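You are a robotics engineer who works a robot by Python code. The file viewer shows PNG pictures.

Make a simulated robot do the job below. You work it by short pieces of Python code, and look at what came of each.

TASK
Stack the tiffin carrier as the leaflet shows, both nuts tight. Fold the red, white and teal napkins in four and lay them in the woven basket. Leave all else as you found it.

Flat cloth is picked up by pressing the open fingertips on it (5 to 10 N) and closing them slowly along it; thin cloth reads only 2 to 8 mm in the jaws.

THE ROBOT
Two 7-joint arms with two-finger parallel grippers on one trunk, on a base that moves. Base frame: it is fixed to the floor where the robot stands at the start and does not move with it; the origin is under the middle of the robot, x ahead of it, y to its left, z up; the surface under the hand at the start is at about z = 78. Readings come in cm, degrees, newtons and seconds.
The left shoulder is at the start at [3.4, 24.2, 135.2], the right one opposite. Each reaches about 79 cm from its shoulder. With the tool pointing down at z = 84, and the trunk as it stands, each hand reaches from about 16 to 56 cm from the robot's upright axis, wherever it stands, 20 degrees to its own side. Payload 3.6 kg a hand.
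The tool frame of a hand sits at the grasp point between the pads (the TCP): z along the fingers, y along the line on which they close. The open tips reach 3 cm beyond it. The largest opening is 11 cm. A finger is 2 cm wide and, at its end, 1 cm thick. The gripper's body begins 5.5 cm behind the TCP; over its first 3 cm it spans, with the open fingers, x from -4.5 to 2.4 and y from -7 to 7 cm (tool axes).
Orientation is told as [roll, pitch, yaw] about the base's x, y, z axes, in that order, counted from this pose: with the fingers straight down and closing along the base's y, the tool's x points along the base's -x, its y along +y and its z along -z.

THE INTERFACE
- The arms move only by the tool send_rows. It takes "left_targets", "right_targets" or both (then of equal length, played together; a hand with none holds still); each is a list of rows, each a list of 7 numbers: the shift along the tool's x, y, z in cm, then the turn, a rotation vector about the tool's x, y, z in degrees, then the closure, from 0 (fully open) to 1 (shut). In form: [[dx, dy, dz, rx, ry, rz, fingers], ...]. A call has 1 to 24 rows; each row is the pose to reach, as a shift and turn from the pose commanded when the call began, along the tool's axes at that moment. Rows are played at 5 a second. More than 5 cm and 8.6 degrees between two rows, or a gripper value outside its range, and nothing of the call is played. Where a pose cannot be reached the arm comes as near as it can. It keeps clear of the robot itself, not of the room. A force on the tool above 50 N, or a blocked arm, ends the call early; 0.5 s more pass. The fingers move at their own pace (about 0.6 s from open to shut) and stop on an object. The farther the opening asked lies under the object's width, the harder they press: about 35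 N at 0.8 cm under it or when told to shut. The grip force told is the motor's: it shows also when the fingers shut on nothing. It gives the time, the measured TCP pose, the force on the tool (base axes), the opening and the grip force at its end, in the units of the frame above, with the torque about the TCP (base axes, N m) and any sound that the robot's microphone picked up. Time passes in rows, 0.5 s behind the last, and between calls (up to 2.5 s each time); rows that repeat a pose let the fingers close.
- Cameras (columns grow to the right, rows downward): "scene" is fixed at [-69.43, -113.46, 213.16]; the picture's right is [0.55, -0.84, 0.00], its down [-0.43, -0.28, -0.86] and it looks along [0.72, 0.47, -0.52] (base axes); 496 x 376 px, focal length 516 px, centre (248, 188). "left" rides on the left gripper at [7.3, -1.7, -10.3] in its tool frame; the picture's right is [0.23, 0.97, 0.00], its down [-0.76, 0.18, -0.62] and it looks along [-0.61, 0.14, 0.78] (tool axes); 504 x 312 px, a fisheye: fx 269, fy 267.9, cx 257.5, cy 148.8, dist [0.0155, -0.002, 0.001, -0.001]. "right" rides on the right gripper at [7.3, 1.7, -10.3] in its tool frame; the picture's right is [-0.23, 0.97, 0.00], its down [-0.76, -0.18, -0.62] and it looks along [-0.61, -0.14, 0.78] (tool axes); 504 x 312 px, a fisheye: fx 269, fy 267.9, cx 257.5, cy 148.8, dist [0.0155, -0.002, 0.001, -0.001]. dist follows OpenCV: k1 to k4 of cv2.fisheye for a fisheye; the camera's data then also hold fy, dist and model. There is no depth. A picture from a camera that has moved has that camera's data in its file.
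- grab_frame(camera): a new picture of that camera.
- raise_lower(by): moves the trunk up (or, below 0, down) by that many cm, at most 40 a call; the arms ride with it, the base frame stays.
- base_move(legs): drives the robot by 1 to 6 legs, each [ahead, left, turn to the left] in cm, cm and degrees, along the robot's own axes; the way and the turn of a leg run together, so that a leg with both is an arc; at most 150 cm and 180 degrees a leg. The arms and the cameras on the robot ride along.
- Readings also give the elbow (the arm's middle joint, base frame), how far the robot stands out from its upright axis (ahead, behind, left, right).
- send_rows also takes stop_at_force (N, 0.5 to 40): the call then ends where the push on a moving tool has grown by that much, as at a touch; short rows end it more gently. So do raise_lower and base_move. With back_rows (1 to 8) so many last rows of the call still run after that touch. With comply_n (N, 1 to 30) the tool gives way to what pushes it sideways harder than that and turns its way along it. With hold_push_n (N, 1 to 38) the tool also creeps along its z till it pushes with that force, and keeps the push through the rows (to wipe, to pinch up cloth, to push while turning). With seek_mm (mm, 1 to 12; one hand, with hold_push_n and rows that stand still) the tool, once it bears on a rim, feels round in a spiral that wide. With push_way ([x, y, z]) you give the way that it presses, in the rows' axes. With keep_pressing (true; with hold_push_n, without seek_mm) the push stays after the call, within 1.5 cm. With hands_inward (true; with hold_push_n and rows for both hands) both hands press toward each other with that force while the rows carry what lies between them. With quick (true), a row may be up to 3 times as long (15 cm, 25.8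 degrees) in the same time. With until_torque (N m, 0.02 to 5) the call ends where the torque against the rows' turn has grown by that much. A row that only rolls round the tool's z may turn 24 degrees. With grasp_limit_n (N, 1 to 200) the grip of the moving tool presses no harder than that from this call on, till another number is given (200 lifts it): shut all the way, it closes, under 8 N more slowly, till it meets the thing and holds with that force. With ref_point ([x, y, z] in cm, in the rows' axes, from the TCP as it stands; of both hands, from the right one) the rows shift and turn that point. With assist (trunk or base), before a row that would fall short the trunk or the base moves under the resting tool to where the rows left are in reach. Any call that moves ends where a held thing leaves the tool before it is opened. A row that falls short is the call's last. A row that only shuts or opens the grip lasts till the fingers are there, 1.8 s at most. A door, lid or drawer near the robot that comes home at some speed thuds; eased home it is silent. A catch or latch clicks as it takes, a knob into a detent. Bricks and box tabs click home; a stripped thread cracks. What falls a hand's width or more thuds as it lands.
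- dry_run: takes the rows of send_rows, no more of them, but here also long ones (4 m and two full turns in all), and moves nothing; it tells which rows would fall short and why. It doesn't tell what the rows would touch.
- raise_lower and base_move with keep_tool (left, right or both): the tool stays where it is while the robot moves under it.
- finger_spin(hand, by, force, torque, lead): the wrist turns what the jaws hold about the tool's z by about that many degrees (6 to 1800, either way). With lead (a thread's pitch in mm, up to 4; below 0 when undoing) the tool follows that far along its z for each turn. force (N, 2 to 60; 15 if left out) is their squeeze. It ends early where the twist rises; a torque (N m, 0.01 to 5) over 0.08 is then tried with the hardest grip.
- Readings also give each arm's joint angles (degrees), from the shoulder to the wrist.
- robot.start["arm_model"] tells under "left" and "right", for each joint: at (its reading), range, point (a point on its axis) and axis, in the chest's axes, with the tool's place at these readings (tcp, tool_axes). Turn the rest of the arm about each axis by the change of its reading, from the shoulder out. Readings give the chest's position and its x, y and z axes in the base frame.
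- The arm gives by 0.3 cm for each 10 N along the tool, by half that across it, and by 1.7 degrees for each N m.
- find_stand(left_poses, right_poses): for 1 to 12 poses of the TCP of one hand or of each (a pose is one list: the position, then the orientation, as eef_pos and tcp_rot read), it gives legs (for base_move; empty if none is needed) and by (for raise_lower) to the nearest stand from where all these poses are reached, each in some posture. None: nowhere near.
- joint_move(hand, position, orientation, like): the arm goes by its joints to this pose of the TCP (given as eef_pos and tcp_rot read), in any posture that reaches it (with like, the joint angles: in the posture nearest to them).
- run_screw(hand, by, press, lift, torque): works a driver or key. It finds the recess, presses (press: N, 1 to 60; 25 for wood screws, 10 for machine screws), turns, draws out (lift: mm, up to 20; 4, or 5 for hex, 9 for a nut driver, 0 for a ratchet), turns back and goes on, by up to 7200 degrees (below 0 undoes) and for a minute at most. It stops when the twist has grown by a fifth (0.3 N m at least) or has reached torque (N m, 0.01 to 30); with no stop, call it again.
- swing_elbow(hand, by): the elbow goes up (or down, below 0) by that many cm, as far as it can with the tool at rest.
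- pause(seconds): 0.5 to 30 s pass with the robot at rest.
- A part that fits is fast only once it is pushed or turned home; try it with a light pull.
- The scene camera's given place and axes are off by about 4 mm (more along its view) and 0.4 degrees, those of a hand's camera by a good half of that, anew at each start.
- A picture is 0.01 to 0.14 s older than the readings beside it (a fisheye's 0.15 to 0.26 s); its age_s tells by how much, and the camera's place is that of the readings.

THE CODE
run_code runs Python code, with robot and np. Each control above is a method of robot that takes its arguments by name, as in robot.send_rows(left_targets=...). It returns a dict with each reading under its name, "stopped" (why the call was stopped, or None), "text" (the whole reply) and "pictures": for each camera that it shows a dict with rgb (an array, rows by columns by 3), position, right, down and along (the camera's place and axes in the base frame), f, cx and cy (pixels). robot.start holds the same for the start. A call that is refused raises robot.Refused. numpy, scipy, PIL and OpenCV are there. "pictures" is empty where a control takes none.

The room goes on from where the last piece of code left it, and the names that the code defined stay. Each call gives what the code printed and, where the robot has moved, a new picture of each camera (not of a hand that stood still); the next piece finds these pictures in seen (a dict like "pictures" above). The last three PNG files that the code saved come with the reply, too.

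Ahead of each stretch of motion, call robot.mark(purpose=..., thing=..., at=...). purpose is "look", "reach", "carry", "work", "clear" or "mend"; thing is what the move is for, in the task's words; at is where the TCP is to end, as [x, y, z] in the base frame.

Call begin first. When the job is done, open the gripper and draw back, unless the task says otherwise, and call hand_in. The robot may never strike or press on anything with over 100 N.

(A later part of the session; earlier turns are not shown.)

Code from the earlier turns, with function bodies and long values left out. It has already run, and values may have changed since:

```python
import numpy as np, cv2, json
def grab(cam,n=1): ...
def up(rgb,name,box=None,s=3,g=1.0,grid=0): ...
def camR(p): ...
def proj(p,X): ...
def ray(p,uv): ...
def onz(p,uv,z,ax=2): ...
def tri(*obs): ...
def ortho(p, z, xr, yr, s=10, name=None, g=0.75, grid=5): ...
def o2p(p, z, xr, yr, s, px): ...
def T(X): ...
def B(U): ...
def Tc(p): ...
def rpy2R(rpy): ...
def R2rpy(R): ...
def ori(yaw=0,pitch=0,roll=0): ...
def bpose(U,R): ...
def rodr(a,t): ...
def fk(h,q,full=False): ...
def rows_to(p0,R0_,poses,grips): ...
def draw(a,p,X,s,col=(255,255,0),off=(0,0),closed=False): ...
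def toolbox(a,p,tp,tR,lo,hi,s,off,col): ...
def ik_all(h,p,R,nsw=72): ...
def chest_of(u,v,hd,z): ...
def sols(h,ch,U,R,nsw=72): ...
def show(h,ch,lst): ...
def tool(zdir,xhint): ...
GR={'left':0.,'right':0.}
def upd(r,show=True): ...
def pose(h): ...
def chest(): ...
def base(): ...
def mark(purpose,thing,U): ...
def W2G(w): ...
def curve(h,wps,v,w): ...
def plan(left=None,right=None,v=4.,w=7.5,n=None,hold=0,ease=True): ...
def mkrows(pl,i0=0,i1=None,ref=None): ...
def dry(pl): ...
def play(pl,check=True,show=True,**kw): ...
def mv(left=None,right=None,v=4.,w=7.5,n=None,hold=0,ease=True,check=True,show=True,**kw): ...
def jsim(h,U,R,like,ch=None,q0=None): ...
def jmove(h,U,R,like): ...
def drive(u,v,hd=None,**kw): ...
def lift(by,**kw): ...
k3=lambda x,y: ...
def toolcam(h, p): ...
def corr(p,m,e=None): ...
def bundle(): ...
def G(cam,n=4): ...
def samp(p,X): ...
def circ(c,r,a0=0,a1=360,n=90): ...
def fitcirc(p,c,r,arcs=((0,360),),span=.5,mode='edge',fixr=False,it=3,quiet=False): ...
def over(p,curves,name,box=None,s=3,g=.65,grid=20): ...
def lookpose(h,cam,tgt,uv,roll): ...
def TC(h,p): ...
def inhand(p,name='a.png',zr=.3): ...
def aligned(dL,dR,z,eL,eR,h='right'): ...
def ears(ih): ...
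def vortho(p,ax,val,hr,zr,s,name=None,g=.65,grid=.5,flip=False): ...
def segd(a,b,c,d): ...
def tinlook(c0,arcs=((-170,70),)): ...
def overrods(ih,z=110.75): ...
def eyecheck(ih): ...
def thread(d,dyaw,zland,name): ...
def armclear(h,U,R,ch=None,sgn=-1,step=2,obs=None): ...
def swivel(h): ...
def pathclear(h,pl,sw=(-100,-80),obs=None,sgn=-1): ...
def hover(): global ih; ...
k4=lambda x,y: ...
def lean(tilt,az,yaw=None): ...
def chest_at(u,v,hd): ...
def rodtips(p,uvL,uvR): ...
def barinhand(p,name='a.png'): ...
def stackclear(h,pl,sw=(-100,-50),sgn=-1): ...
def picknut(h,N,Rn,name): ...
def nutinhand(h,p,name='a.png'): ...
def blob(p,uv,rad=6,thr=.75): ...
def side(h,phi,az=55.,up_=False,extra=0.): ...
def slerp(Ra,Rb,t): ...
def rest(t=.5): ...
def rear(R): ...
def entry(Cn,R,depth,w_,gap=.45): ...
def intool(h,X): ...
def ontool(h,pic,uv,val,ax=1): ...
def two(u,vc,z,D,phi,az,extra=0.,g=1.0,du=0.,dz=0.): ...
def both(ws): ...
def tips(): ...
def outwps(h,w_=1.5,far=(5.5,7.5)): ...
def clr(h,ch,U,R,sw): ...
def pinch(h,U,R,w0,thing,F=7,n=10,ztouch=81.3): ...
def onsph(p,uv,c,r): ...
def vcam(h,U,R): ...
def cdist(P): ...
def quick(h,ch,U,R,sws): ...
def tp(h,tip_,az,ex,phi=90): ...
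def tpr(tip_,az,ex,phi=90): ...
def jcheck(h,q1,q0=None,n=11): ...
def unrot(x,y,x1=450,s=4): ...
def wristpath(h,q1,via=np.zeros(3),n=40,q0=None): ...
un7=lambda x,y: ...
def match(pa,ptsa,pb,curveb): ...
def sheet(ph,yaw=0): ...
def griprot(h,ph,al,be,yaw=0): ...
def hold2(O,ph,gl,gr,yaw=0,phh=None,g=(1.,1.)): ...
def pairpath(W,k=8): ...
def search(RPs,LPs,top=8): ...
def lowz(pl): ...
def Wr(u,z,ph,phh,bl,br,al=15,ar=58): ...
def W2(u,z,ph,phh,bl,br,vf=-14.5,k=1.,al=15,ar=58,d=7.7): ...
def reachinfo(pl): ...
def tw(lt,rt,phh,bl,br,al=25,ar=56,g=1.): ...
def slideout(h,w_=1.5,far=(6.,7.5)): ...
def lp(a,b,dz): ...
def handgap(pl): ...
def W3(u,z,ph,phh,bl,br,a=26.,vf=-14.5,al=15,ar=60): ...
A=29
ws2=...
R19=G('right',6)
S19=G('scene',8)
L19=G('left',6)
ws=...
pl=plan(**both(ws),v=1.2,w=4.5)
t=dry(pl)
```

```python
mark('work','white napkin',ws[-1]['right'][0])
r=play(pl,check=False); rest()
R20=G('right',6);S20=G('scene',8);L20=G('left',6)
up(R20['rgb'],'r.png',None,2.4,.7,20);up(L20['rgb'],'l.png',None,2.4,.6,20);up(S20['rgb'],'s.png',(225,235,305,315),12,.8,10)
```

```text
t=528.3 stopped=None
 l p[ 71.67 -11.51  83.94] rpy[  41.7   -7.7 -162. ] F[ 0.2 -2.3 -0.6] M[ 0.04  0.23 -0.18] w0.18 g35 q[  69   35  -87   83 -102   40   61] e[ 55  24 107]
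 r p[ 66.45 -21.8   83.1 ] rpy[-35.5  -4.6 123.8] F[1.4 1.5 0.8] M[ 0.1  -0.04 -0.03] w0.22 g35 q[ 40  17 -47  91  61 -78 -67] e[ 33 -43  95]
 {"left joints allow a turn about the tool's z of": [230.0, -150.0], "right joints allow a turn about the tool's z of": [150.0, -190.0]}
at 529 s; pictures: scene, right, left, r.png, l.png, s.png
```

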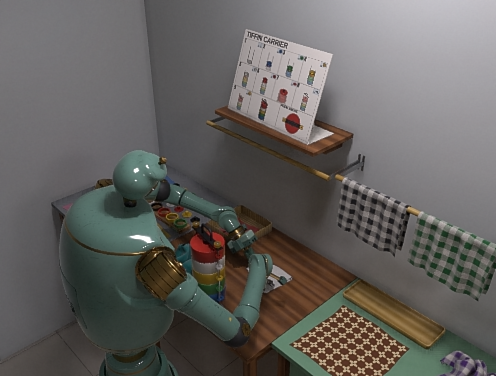

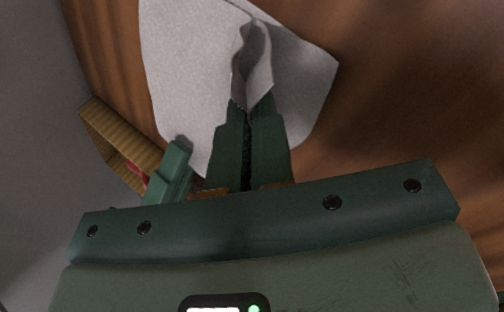

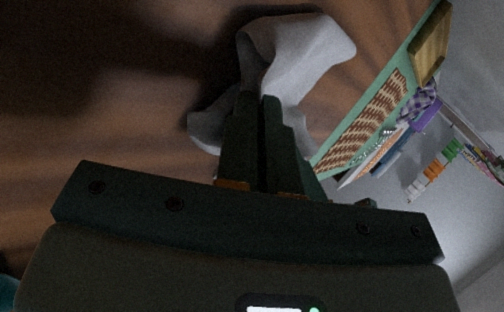

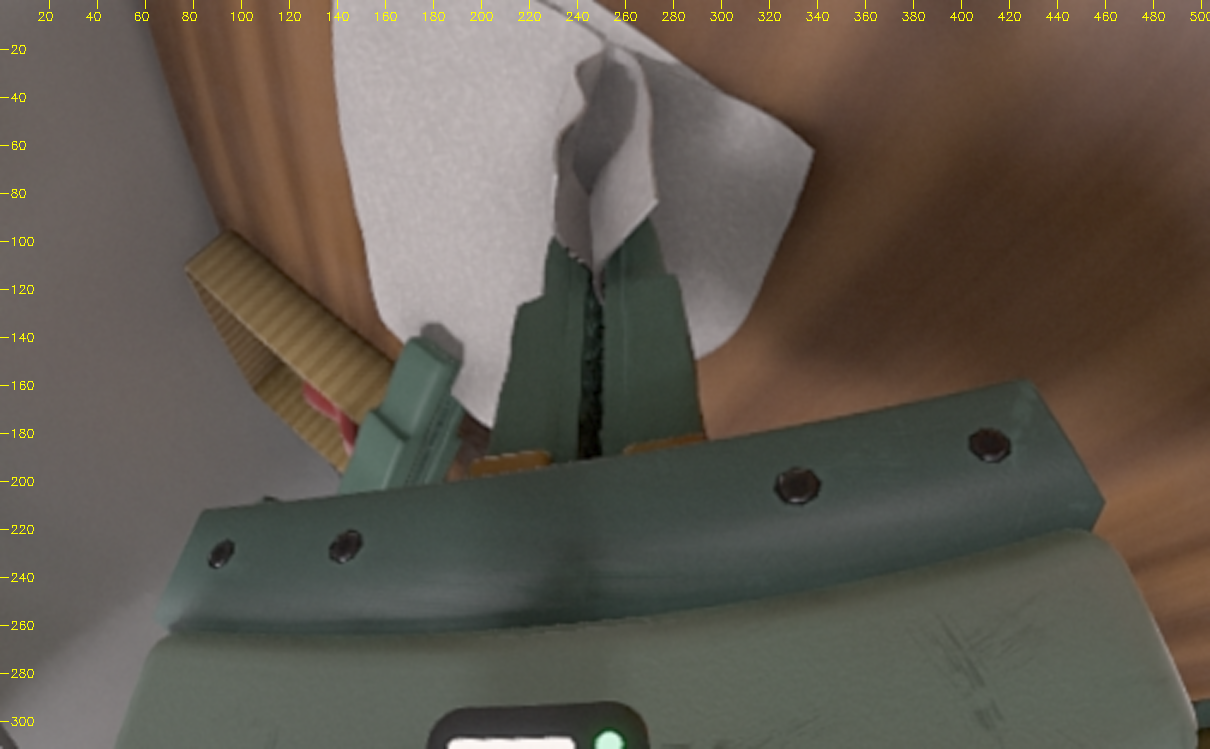

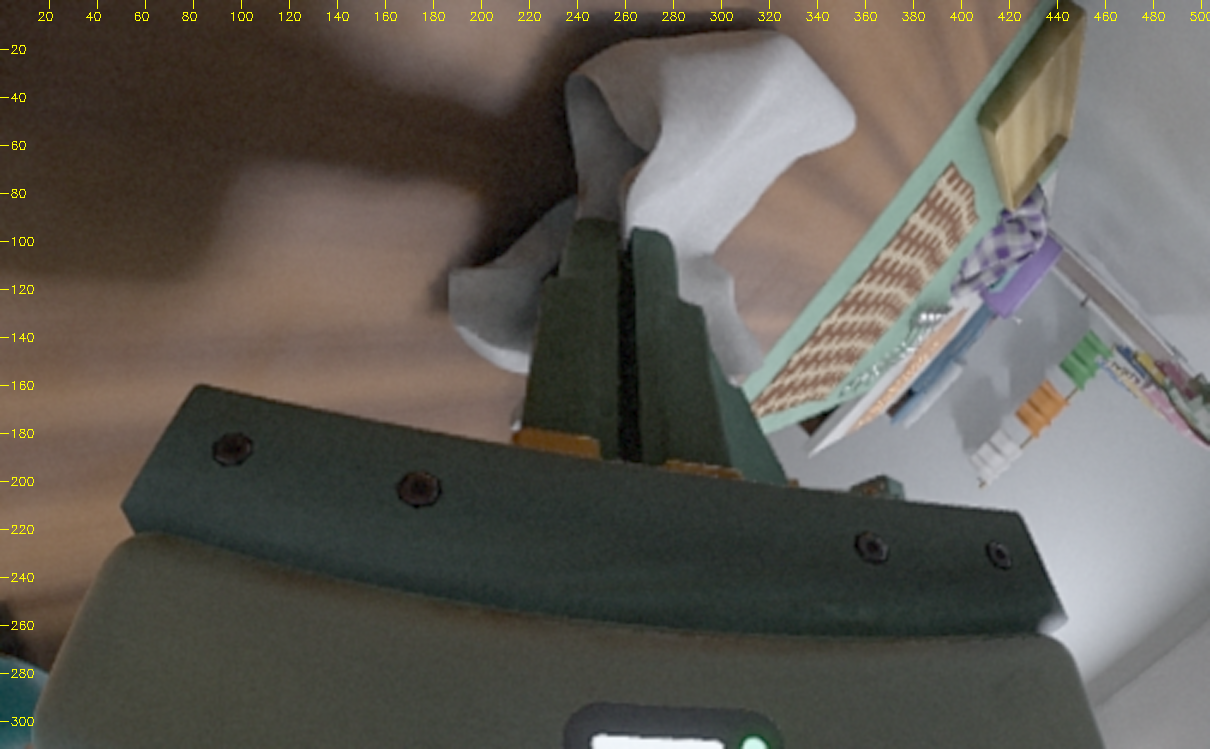

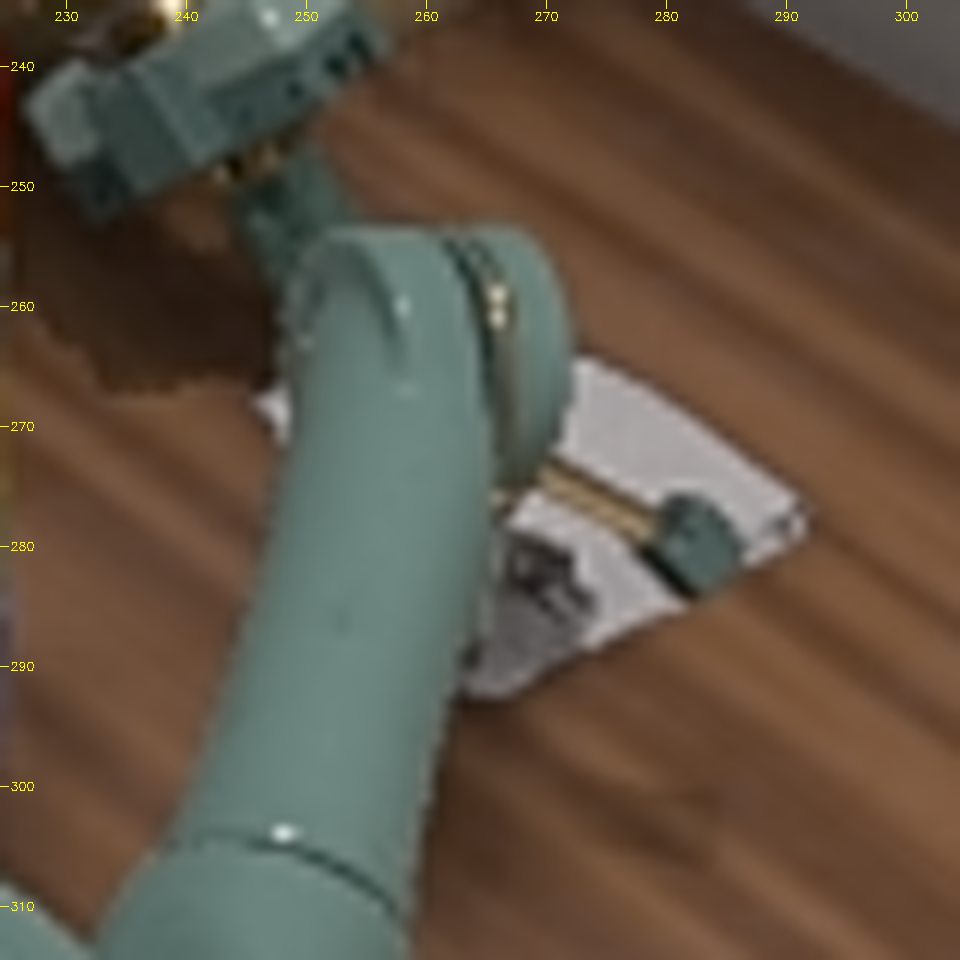

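```python
wl=slideout('left'); wr=slideout('right'); wr[-1]=(wr[-1][0]+[1.5,-3,0],wr[-1][1],wr[-1][2])
pl=plan(left=wl,right=wr,v=1.4); stackclear('right',pl,(-50,-20),0); stackclear('left',pl,(70,110),0); print(dry(pl))
mark('clear','white napkin',wr[-1][0])
r=mv(left=wl[:1],right=wr[:1],n=2,hold=1,check=False,show=False)
r=mv(left=wl[1:],right=wr[1:],v=1.4); rest()
R21=G('right',6);L21=G('left',6);S21=G('scene',6)
up(R21['rgb'],'r.png',(120,0,400,200),4,.7,20);up(L21['rgb'],'l.png',(120,0,400,200),4,.6,20);ortho(R21,79,(58,86),(-34,-6),30,'s.png',.8,2)
```

```text
arm/wrist/body: 7.2/6.8/8.4 7.5/6.8/8.2 8.0/6.9/7.8 8.5/7.0/7.5 9.1/7.5/7.8 9.9/8.3/8.4 10.7/9.1/9.2 11.5/10.0/9.8 12.5/10.9/10.6 12.8/11.3/10.9
  arm/wrist/body: 14.0/12.5/11.5 14.3/12.7/11.6 15.0/13.3/11.7 15.5/13.8/11.9 16.0/14.3/12.1 16.4/14.6/12.3 16.7/14.9/12.5 16.9/15.1/12.6 17.1/15.3/12.7 17.2/15.4/12.7
every row is in reach
t=532.1 stopped=None
 l p[70.63 -5.72 91.52] rpy[  41.7   -7.7 -161.9] F[ 1.7 -0.7 -0.2] M[ 0.06  0.16 -0.16] w1.48 g0 q[  76   49  -87   98 -100   46   62] e[ 53  31 112]
 r p[ 63.33 -28.61  90.68] rpy[-35.4  -4.2 123.8] F[-0.2 -0.1  0.3] M[0.01 0.   0.01] w1.52 g0 q[ 42  30 -42 108  75 -89 -60] e[ 31 -50  98]
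 {"left joints allow a turn about the tool's z of": [230.0, -110.0], "right joints allow a turn about the tool's z of": [250.0, -110.0]}
at 533 s; pictures: scene, right, left, r.png, l.png, s.png
```

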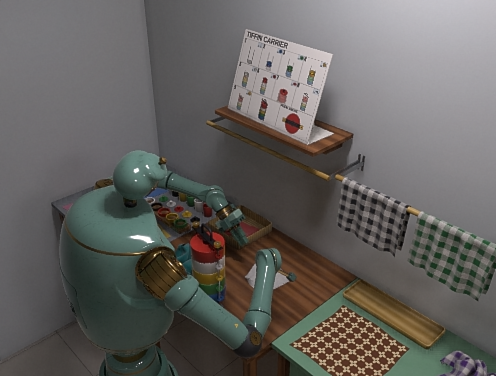

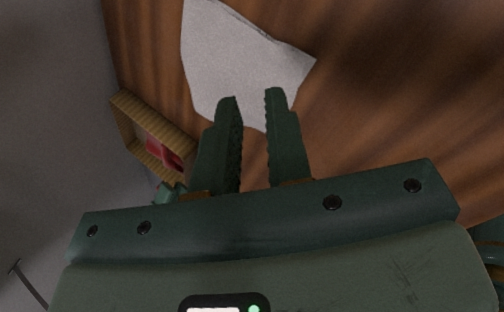

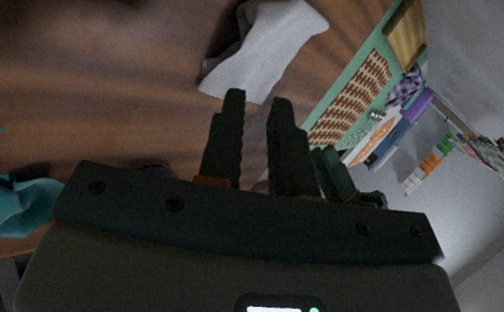

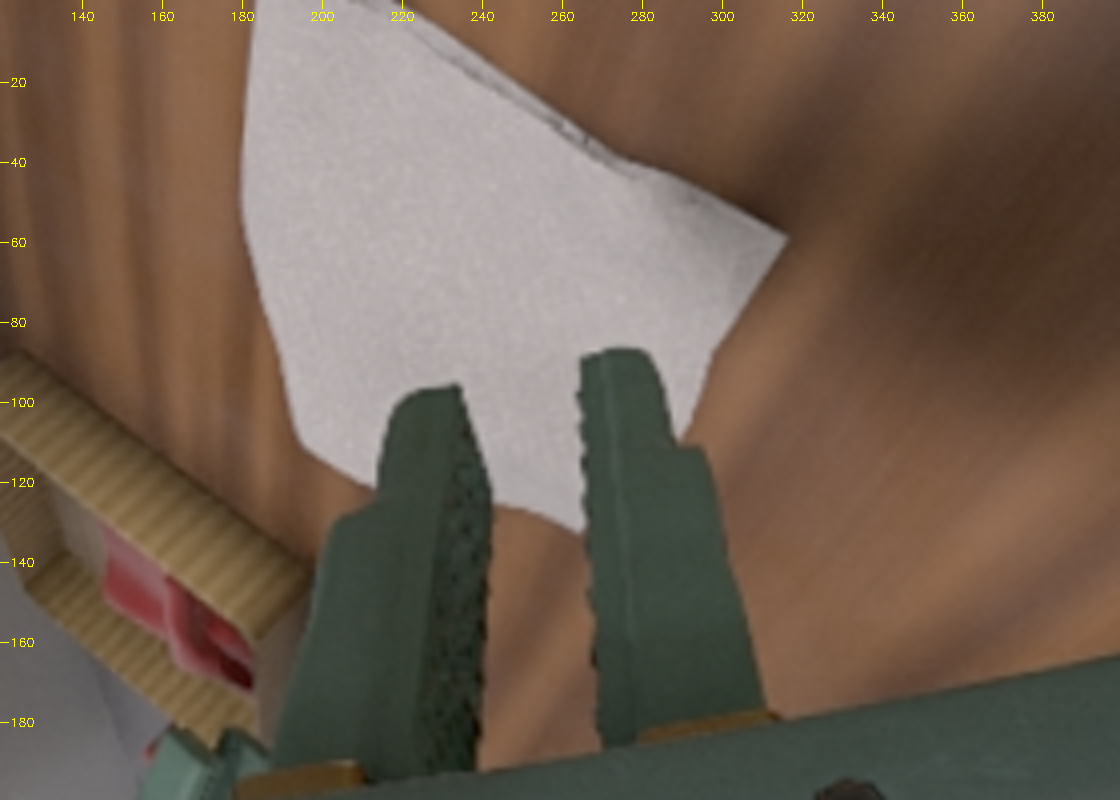

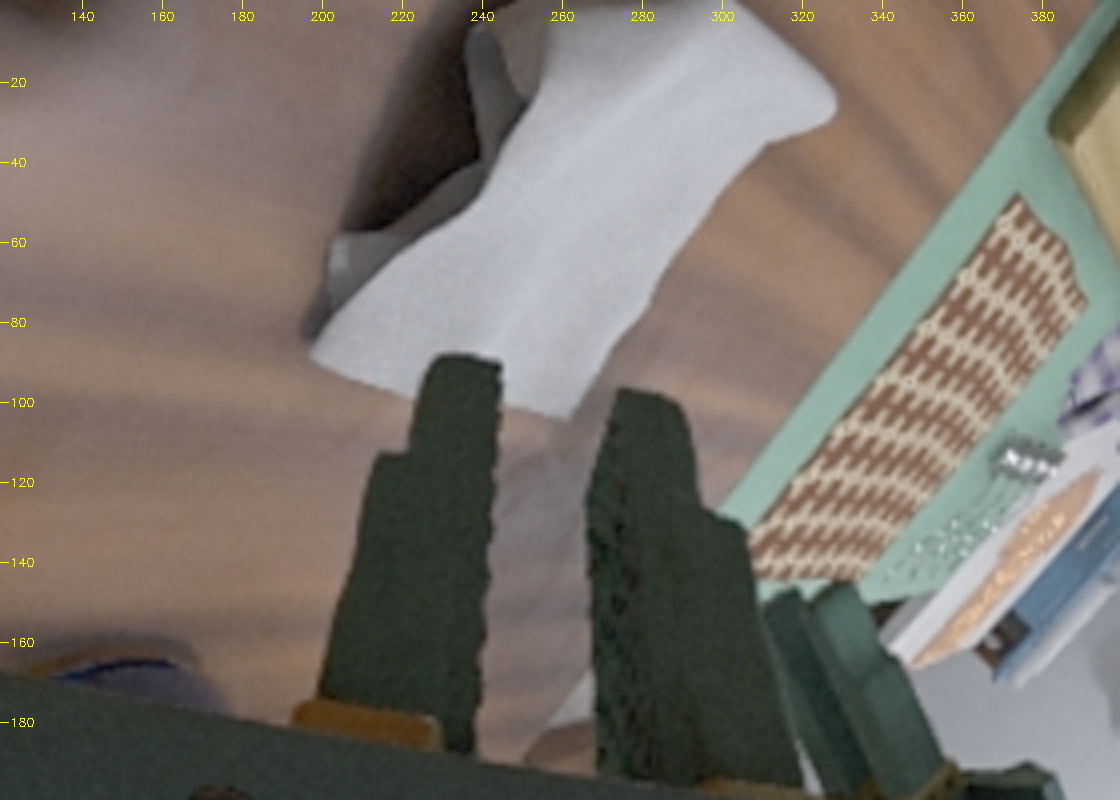

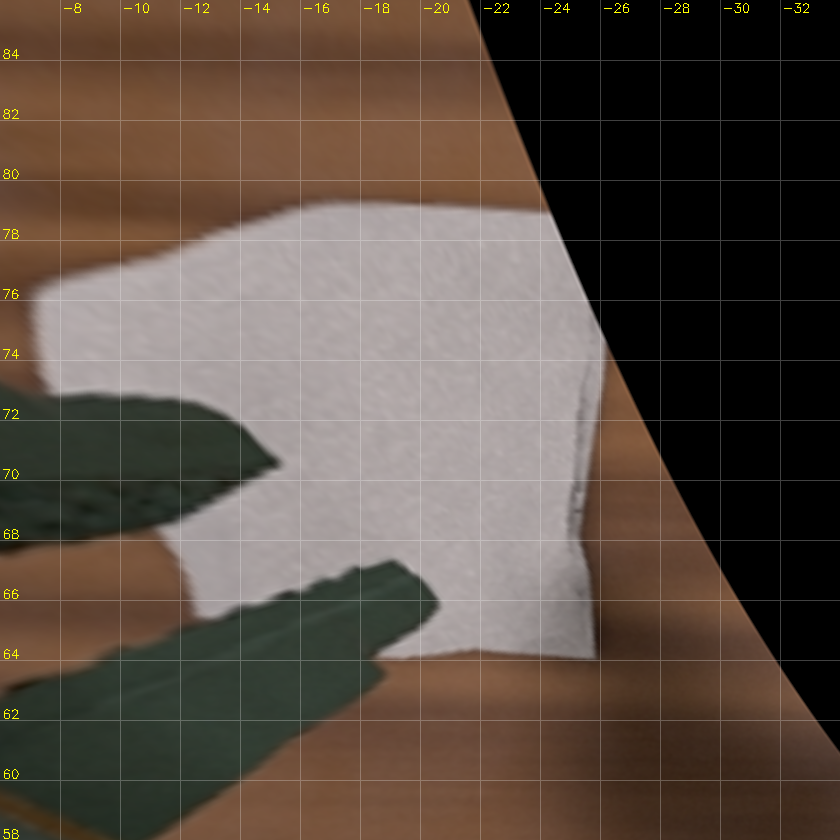

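```python
S21=G('scene',12); up(S21['rgb'],'s.png',(235,235,305,305),13,.8,5)
print('fold edge top'); match(L21,[(197,88),(212,68),(225,58),(239,48),(246,36),(254,22),(257,5)],R21,[(285,140),(265,133),(250,127),(235,124),(213,120),(196,112),(190,92),(181,58),(180,45)])
print('corner',tri((L21,(261,104)),(R21,(316,59))))
print('under side'); print([onz(L21,p,z).round(1).tolist() for p,z in[((239,6),78.6),((239,6),79.5),((238,42),78.6),((203,58),78.6)]])
print('spine',[onz(R21,p,z).round(1).tolist() for p,z in[((183,1),79.3),((180,48),79.3),((180,48),80.5),((190,92),81),((195,111),82),((195,111),83)]])
```

```text
fold edge top
[197  88] [ 66.2  -12.68  79.3 ] 0.2 [258. 130.]
[212  68] [ 68.94 -12.29  80.18] 0.1 [235. 124.]
[225  58] [ 70.47 -12.25  81.  ] 0.4 [221. 122.]
[239  48] [ 71.92 -12.37  81.7 ] 0.3 [209. 118.]
[246  36] [ 73.12 -12.19  81.82] 0.4 [200. 114.]
[254  22] [ 74.46 -12.5   81.48] 0.3 [194. 105.]
[257   5] [ 75.8  -12.65  80.58] 0.0 [191.  95.]
corner (array([ 64.44, -25.49,  78.45]), [[-1.3, 1.6], [-2.1, -2.5]])
under side
[[74.9, -12.8, 78.6], [74.9, -12.0, 79.5], [71.7, -15.2, 78.6], [69.1, -12.2, 78.6]]
spine [[78.7, -24.4, 79.3], [78.9, -17.8, 79.3], [77.8, -19.2, 80.5], [75.6, -13.7, 81.0], [73.8, -12.3, 82.0], [73.0, -14.1, 83.0]]
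at 533 s; pictures: s.png
```

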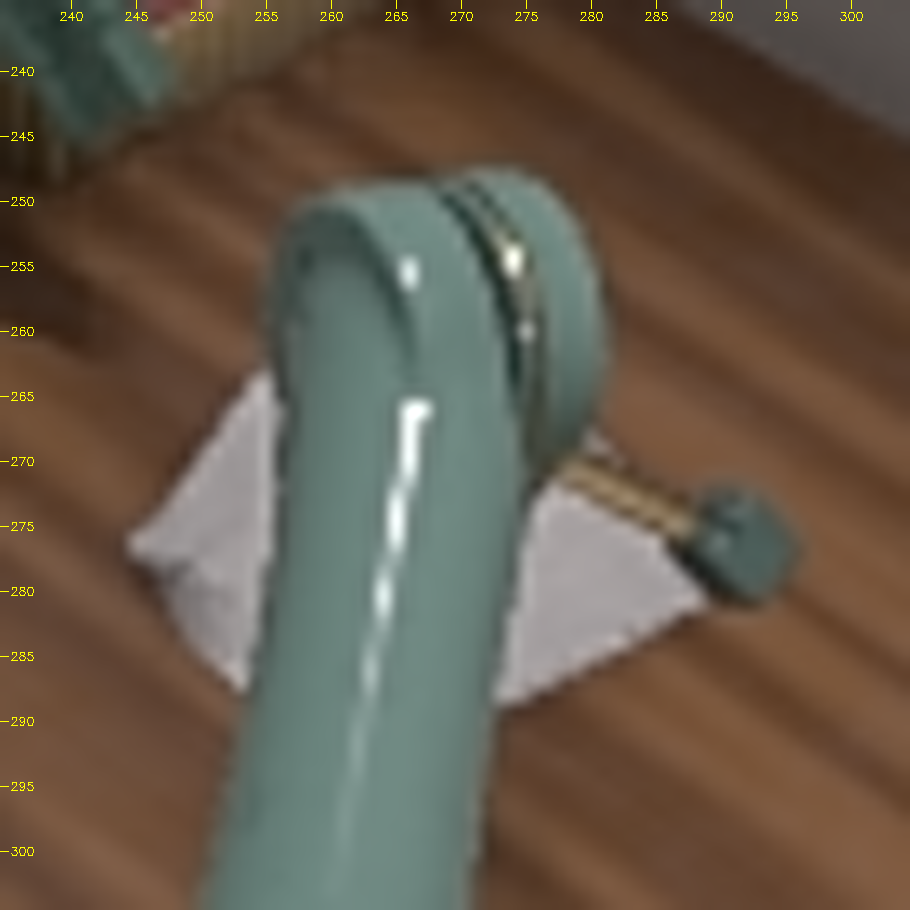

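```python
SP=np.array([75.4,-14.7]); Rsp=lean(8,-61,119)
U0=np.array([SP[0],SP[1],83.5])-3*Rsp[:,2]
pL,RL=pose('left')
pl=plan(left=[([73.5,-10.5,90],slerp(RL,Rsp,.65),W2G(3.3)),(U0,Rsp,W2G(4.2))],v=3.2,w=7); print(len(pl['left']),dry(pl)); lowz(pl); reachinfo(pl); stackclear('left',pl,(70,110),0)
handgap({'left':pl['left'],'right':[pose('right')+(GR['right'],)]*len(pl['left'])})
mark('reach','white napkin',[SP[0],SP[1],81.4])
r=play(pl,check=False)
L22=G('left',6); R22=G('right',4); up(L22['rgb'],'l.png',(120,0,400,200),4,.7,10); ortho(L22,80,(62,86),(-30,-6),36,'s.png',.8,2); up(R22['rgb'],'r.png',(140,0,330,160),5,.7,10)
```

```text
14 every row is in reach
  left lowest body z [90.9, 91.3, 91.7, 91.9, 92.1, 92.3, 92.4, 92.6, 92.8, 92.8, 92.6, 92.2, 91.8, 91.6]
  left reach [44.3, 45.2, 46.1, 47.0, 47.8, 48.7, 49.5, 50.4, 51.2, 52.0, 52.8, 53.8, 54.7, 55.0]
  arm/wrist/body: 17.2/15.4/12.7 17.2/15.5/12.8 17.1/15.6/13.0 16.8/15.5/13.1 16.5/15.5/13.3 16.0/15.3/13.4 15.4/15.2/13.2 14.7/15.0/13.1 14.0/14.8/12.9 13.1/14.5/12.9 12.1/14.1/12.7 10.9/13.8/12.7 9.7/13.5/12.7 9.1/13.4/12.7
 hand gap [17.3, 16.9, 16.5, 16.0, 15.6, 15.2, 14.8, 14.5, 14.0, 13.5, 12.3, 10.9, 9.6, 9.1]
t=535.9 stopped=None
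 l p[ 75.19 -14.35  86.52] rpy[ -0.3   7.7 118.9] F[ 0.7 -0.3 -0.1] M[ 0.04  0.09 -0.01] w4.28 g0 q[  91   10 -108   59 -106   73  -19] e[ 59  10 115]
 r p[ 63.32 -28.6   90.67] rpy[-35.4  -4.2 123.8] F[ 0.  -0.1  0.3] M[0.01 0.02 0.01] w1.52 g0 q[ 42  30 -42 108  75 -89 -60] e[ 31 -50  98]
 {"left joints allow a turn about the tool's z of": [150.0, -200.0]}
at 536 s; pictures: scene, left, l.png, s.png, r.png
```

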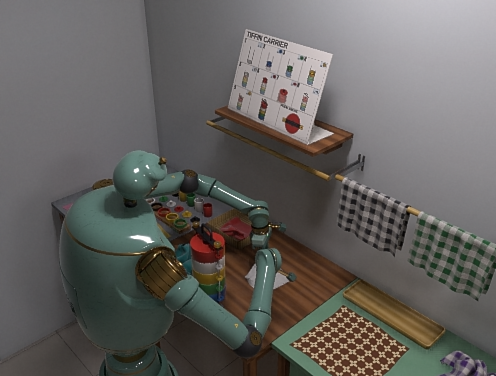

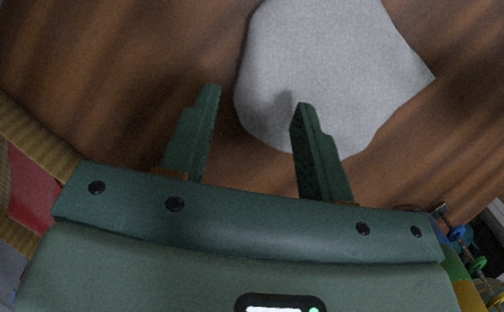

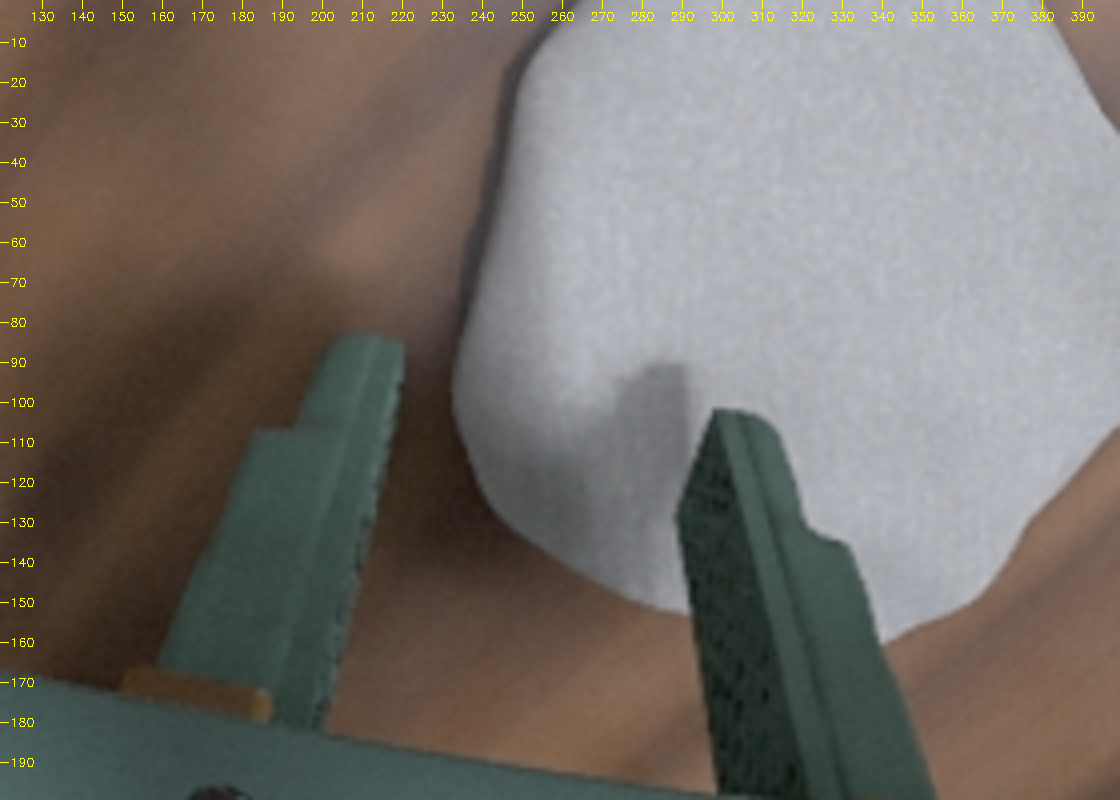

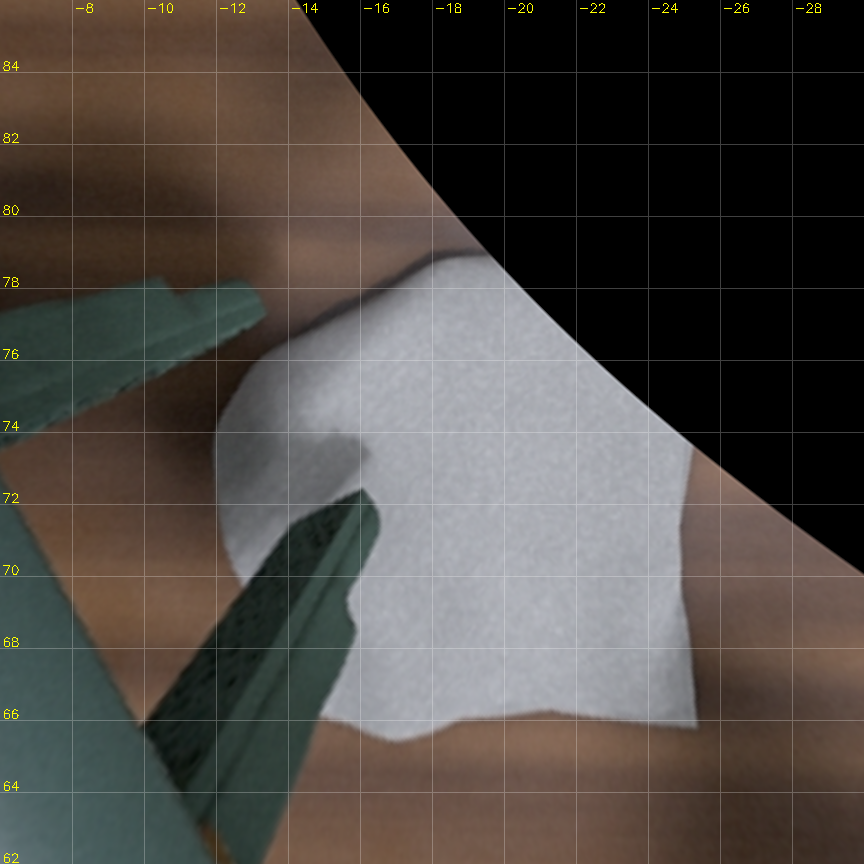

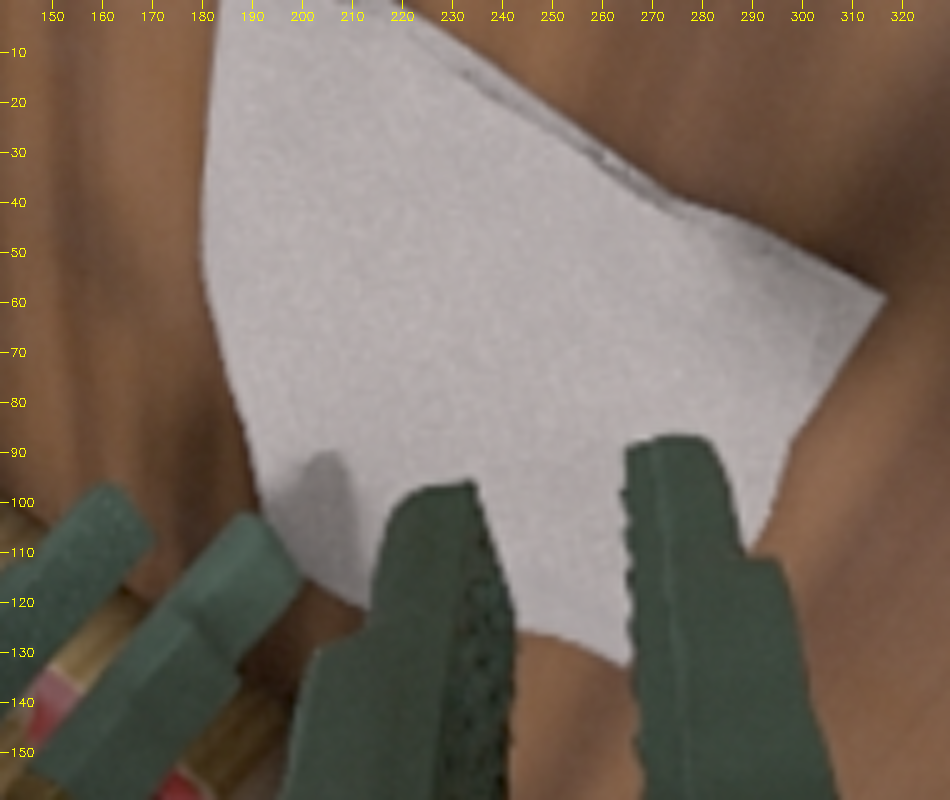

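```python
r=pinch('left',[75.15,-14.4],Rsp,4.2,'white napkin',F=5,n=9,ztouch=81.5)
L23=G('left',6); R23=G('right',4); up(L23['rgb'],'l.png',(120,0,400,200),4,.7,10); up(R23['rgb'],'r.png',(140,0,330,160),5,.7,10)
```

```text
t=538.6 stopped=stopped in row 5 (left hand): the force on the tool changed by as much as was asked; the commanded pose now lies on the row's line, as far along as the tool got
 l p[ 75.15 -14.37  81.49] rpy[  0.2   8.1 119. ] F[ 0.9 -0.4  0.7] M[ 0.05  0.12 -0.02] w4.27 g0 q[  85    8 -108   52 -106   68  -21] e[ 58   9 112]
 r p[ 63.3  -28.6   90.68] rpy[-35.4  -4.2 123.8] F[0.  0.  0.5] M[-0.01  0.04  0.01] w1.52 g0 q[ 42  30 -42 108  75 -89 -60] e[ 31 -50  98]
 {"left joints allow a turn about the tool's z of": [150.0, -200.0], 'stopped in row 5 (left hand)': "the force on the tool changed by as much as was asked; the commanded pose now lies on the row's line, as far along as the tool got"}
t=546.6 stopped=None
 l p[ 75.12 -14.45  81.44] rpy[ -0.1   8.1 118.9] F[ 0.6 -0.6  5.5] M[ 0.02  0.13 -0.01] w0.55 g8 q[  84    7 -108   52 -106   68  -21] e[ 58   9 112]
 r p[ 63.29 -28.6   90.69] rpy[-35.4  -4.2 123.8] F[ 0.1 -0.2  0.1] M[0.02 0.03 0.03] w1.52 g0 q[ 42  30 -42 108  75 -89 -60] e[ 31 -50  98]
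 {"left joints allow a turn about the tool's z of": [150.0, -200.0]}
at 547 s; pictures: scene, left, l.png, r.png
```

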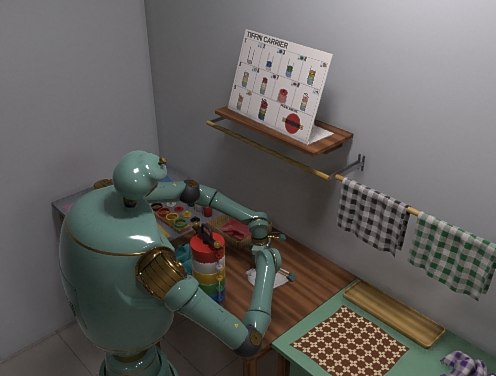

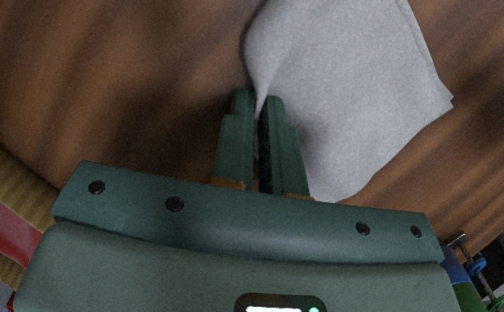

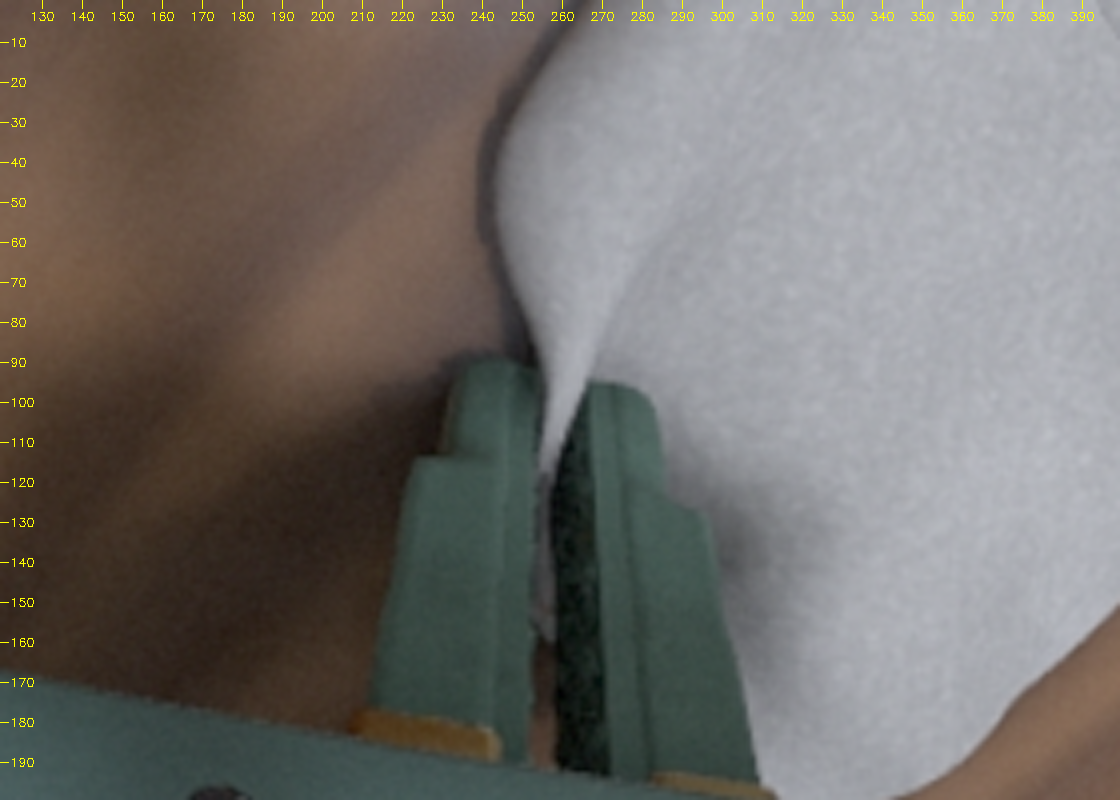

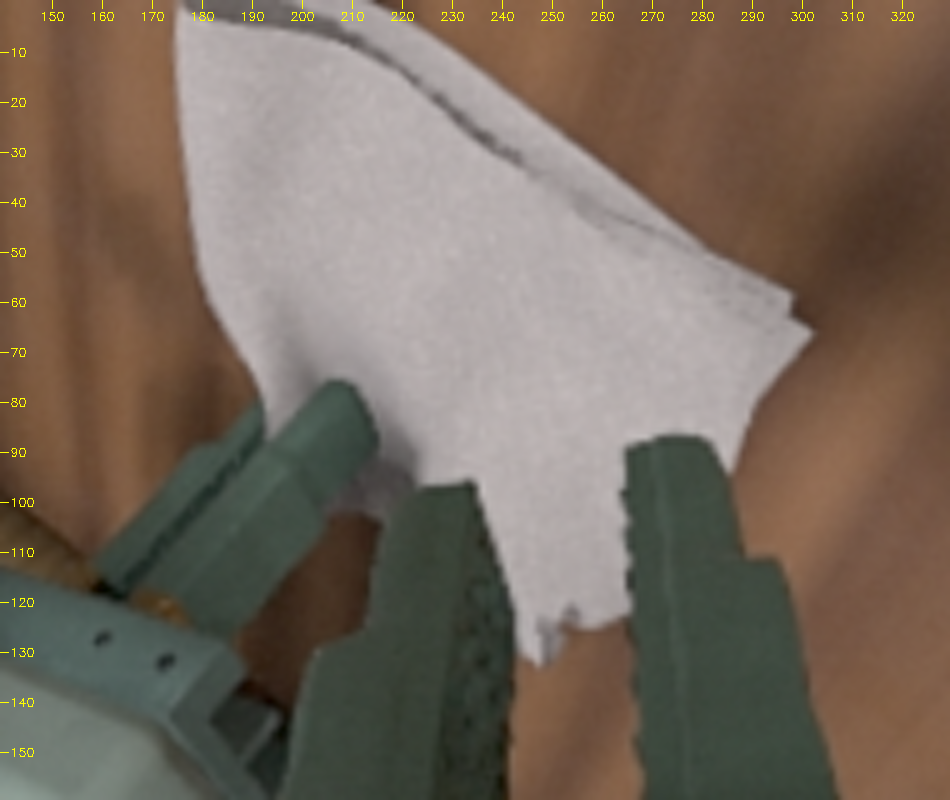

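```python
def tp(t,R,g=1.): return (np.array(t,float)-3*R[:,2],R,g)
wlA=[tp([75.7,-13.3,79.6],lean(8,-58,122)),tp([76.3,-9.5,81.8],lean(8,-45,128))]
mark('carry','white napkin',[90,16,84])
r=mv(left=wlA,v=1.3,w=5)
L24=G('left',4); R24=G('right',4); up(L24['rgb'],'l.png',(120,0,440,200),3.5,.7,10); up(R24['rgb'],'r.png',(120,0,330,170),5,.7,10)
```

```text
t=548.3 stopped=None
 l p[76.04 -9.17 84.57] rpy[ -1.2   7.8 128.1] F[ 0.5 -0.5 -0.2] M[ 0.06  0.06 -0.02] w0.28 g35 q[  90   18 -110   65 -110   70   -8] e[ 59  14 115]
 r p[ 63.33 -28.61  90.67] rpy[-35.4  -4.2 123.8] F[ 0.2 -0.1  0.3] M[0.01 0.04 0.02] w1.52 g0 q[ 42  30 -42 108  75 -89 -60] e[ 31 -50  98]
 {"left joints allow a turn about the tool's z of": [160.0, -200.0]}
at 548 s; pictures: scene, left, l.png, r.png
```

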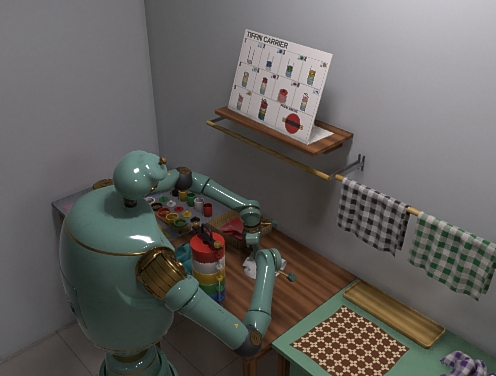

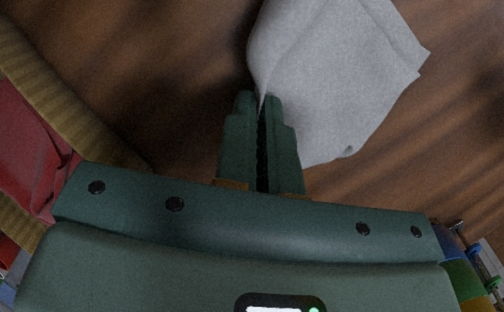

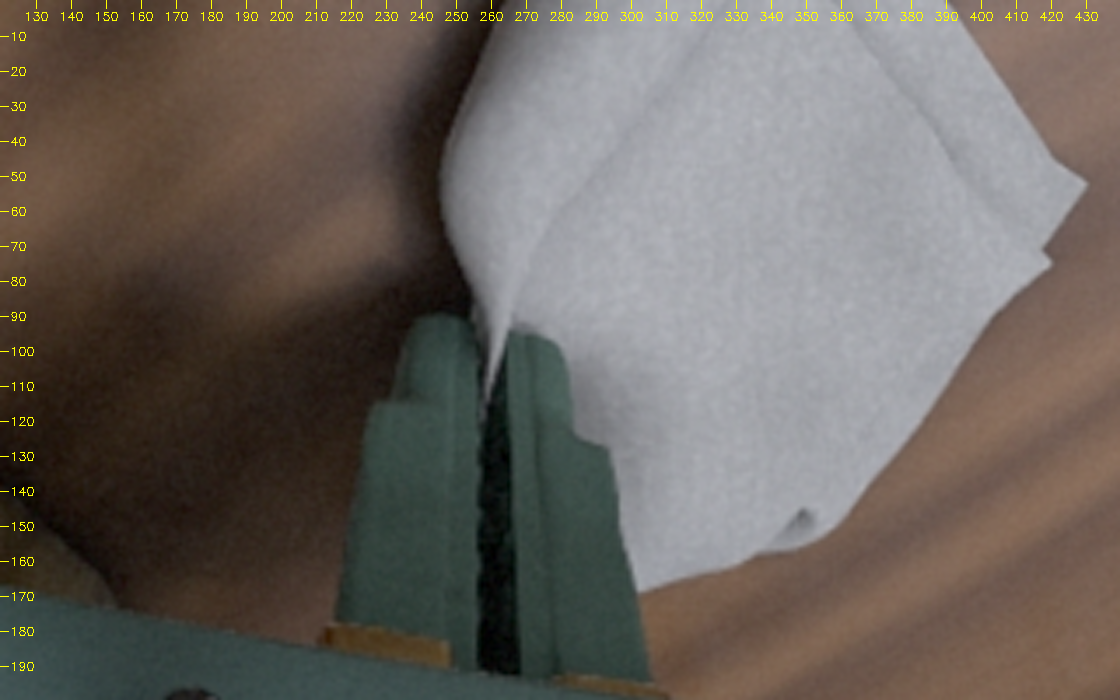

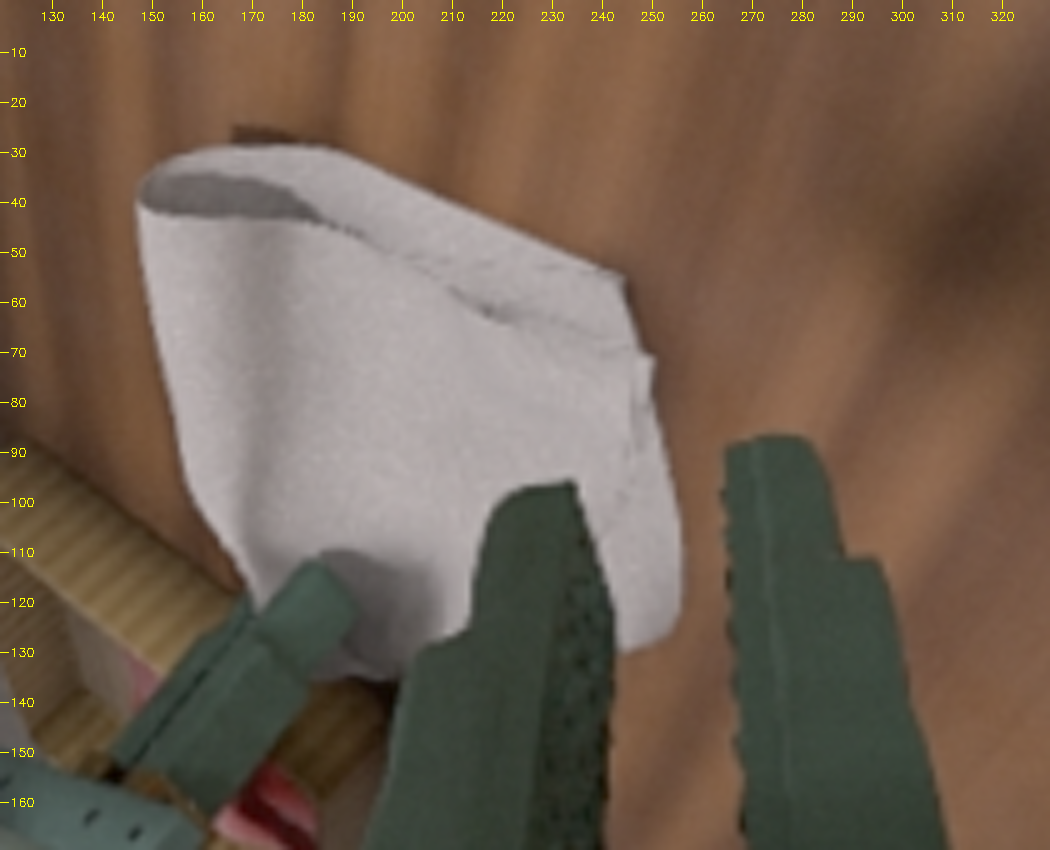

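```python
wlB=[tp([78.7,-3.5,86],lean(10,-30,130)),tp([81.5,3.5,89.5],lean(14,-12,130)),tp([85.3,10,91.5],lean(19,0,127))]
pl=plan(left=wlB,v=1.4,w=5); print(len(pl['left']),dry(pl)); reachinfo(pl)
mark('carry','white napkin',wlB[-1][0])
r=play(pl,check=False)
L25=G('left',4); R25=G('right',4); S25=G('scene',6); up(L25['rgb'],'l.png',None,2,.7,20); up(R25['rgb'],'r.png',(80,60,260,200),5,.7,10); up(S25['rgb'],'s.png',(200,185,285,265),12,.7,10)
```

```text
18 every row is in reach
  left reach [53.4, 53.0, 52.6, 52.2, 51.9, 51.6, 51.3, 50.9, 50.7, 50.4, 50.3, 50.2, 50.2, 50.3, 50.4, 50.6, 50.9, 51.0]
t=552.4 stopped=None
 l p[84.32 10.01 94.25] rpy[-15.2  11.2 125.3] F[ 0.3 -0.7 -0.8] M[0.07 0.03 0.01] w0.28 g35 q[ 103   42 -113   75 -115   69  -22] e[ 56  27 121]
 r p[ 63.32 -28.6   90.67] rpy[-35.4  -4.2 123.8] F[ 0.1 -0.1  0.4] M[0.01 0.04 0.02] w1.52 g0 q[ 42  30 -42 108  75 -89 -60] e[ 31 -50  98]
 {"left joints allow a turn about the tool's z of": [150.0, -220.0]}
at 553 s; pictures: scene, left, l.png, r.png, s.png
```

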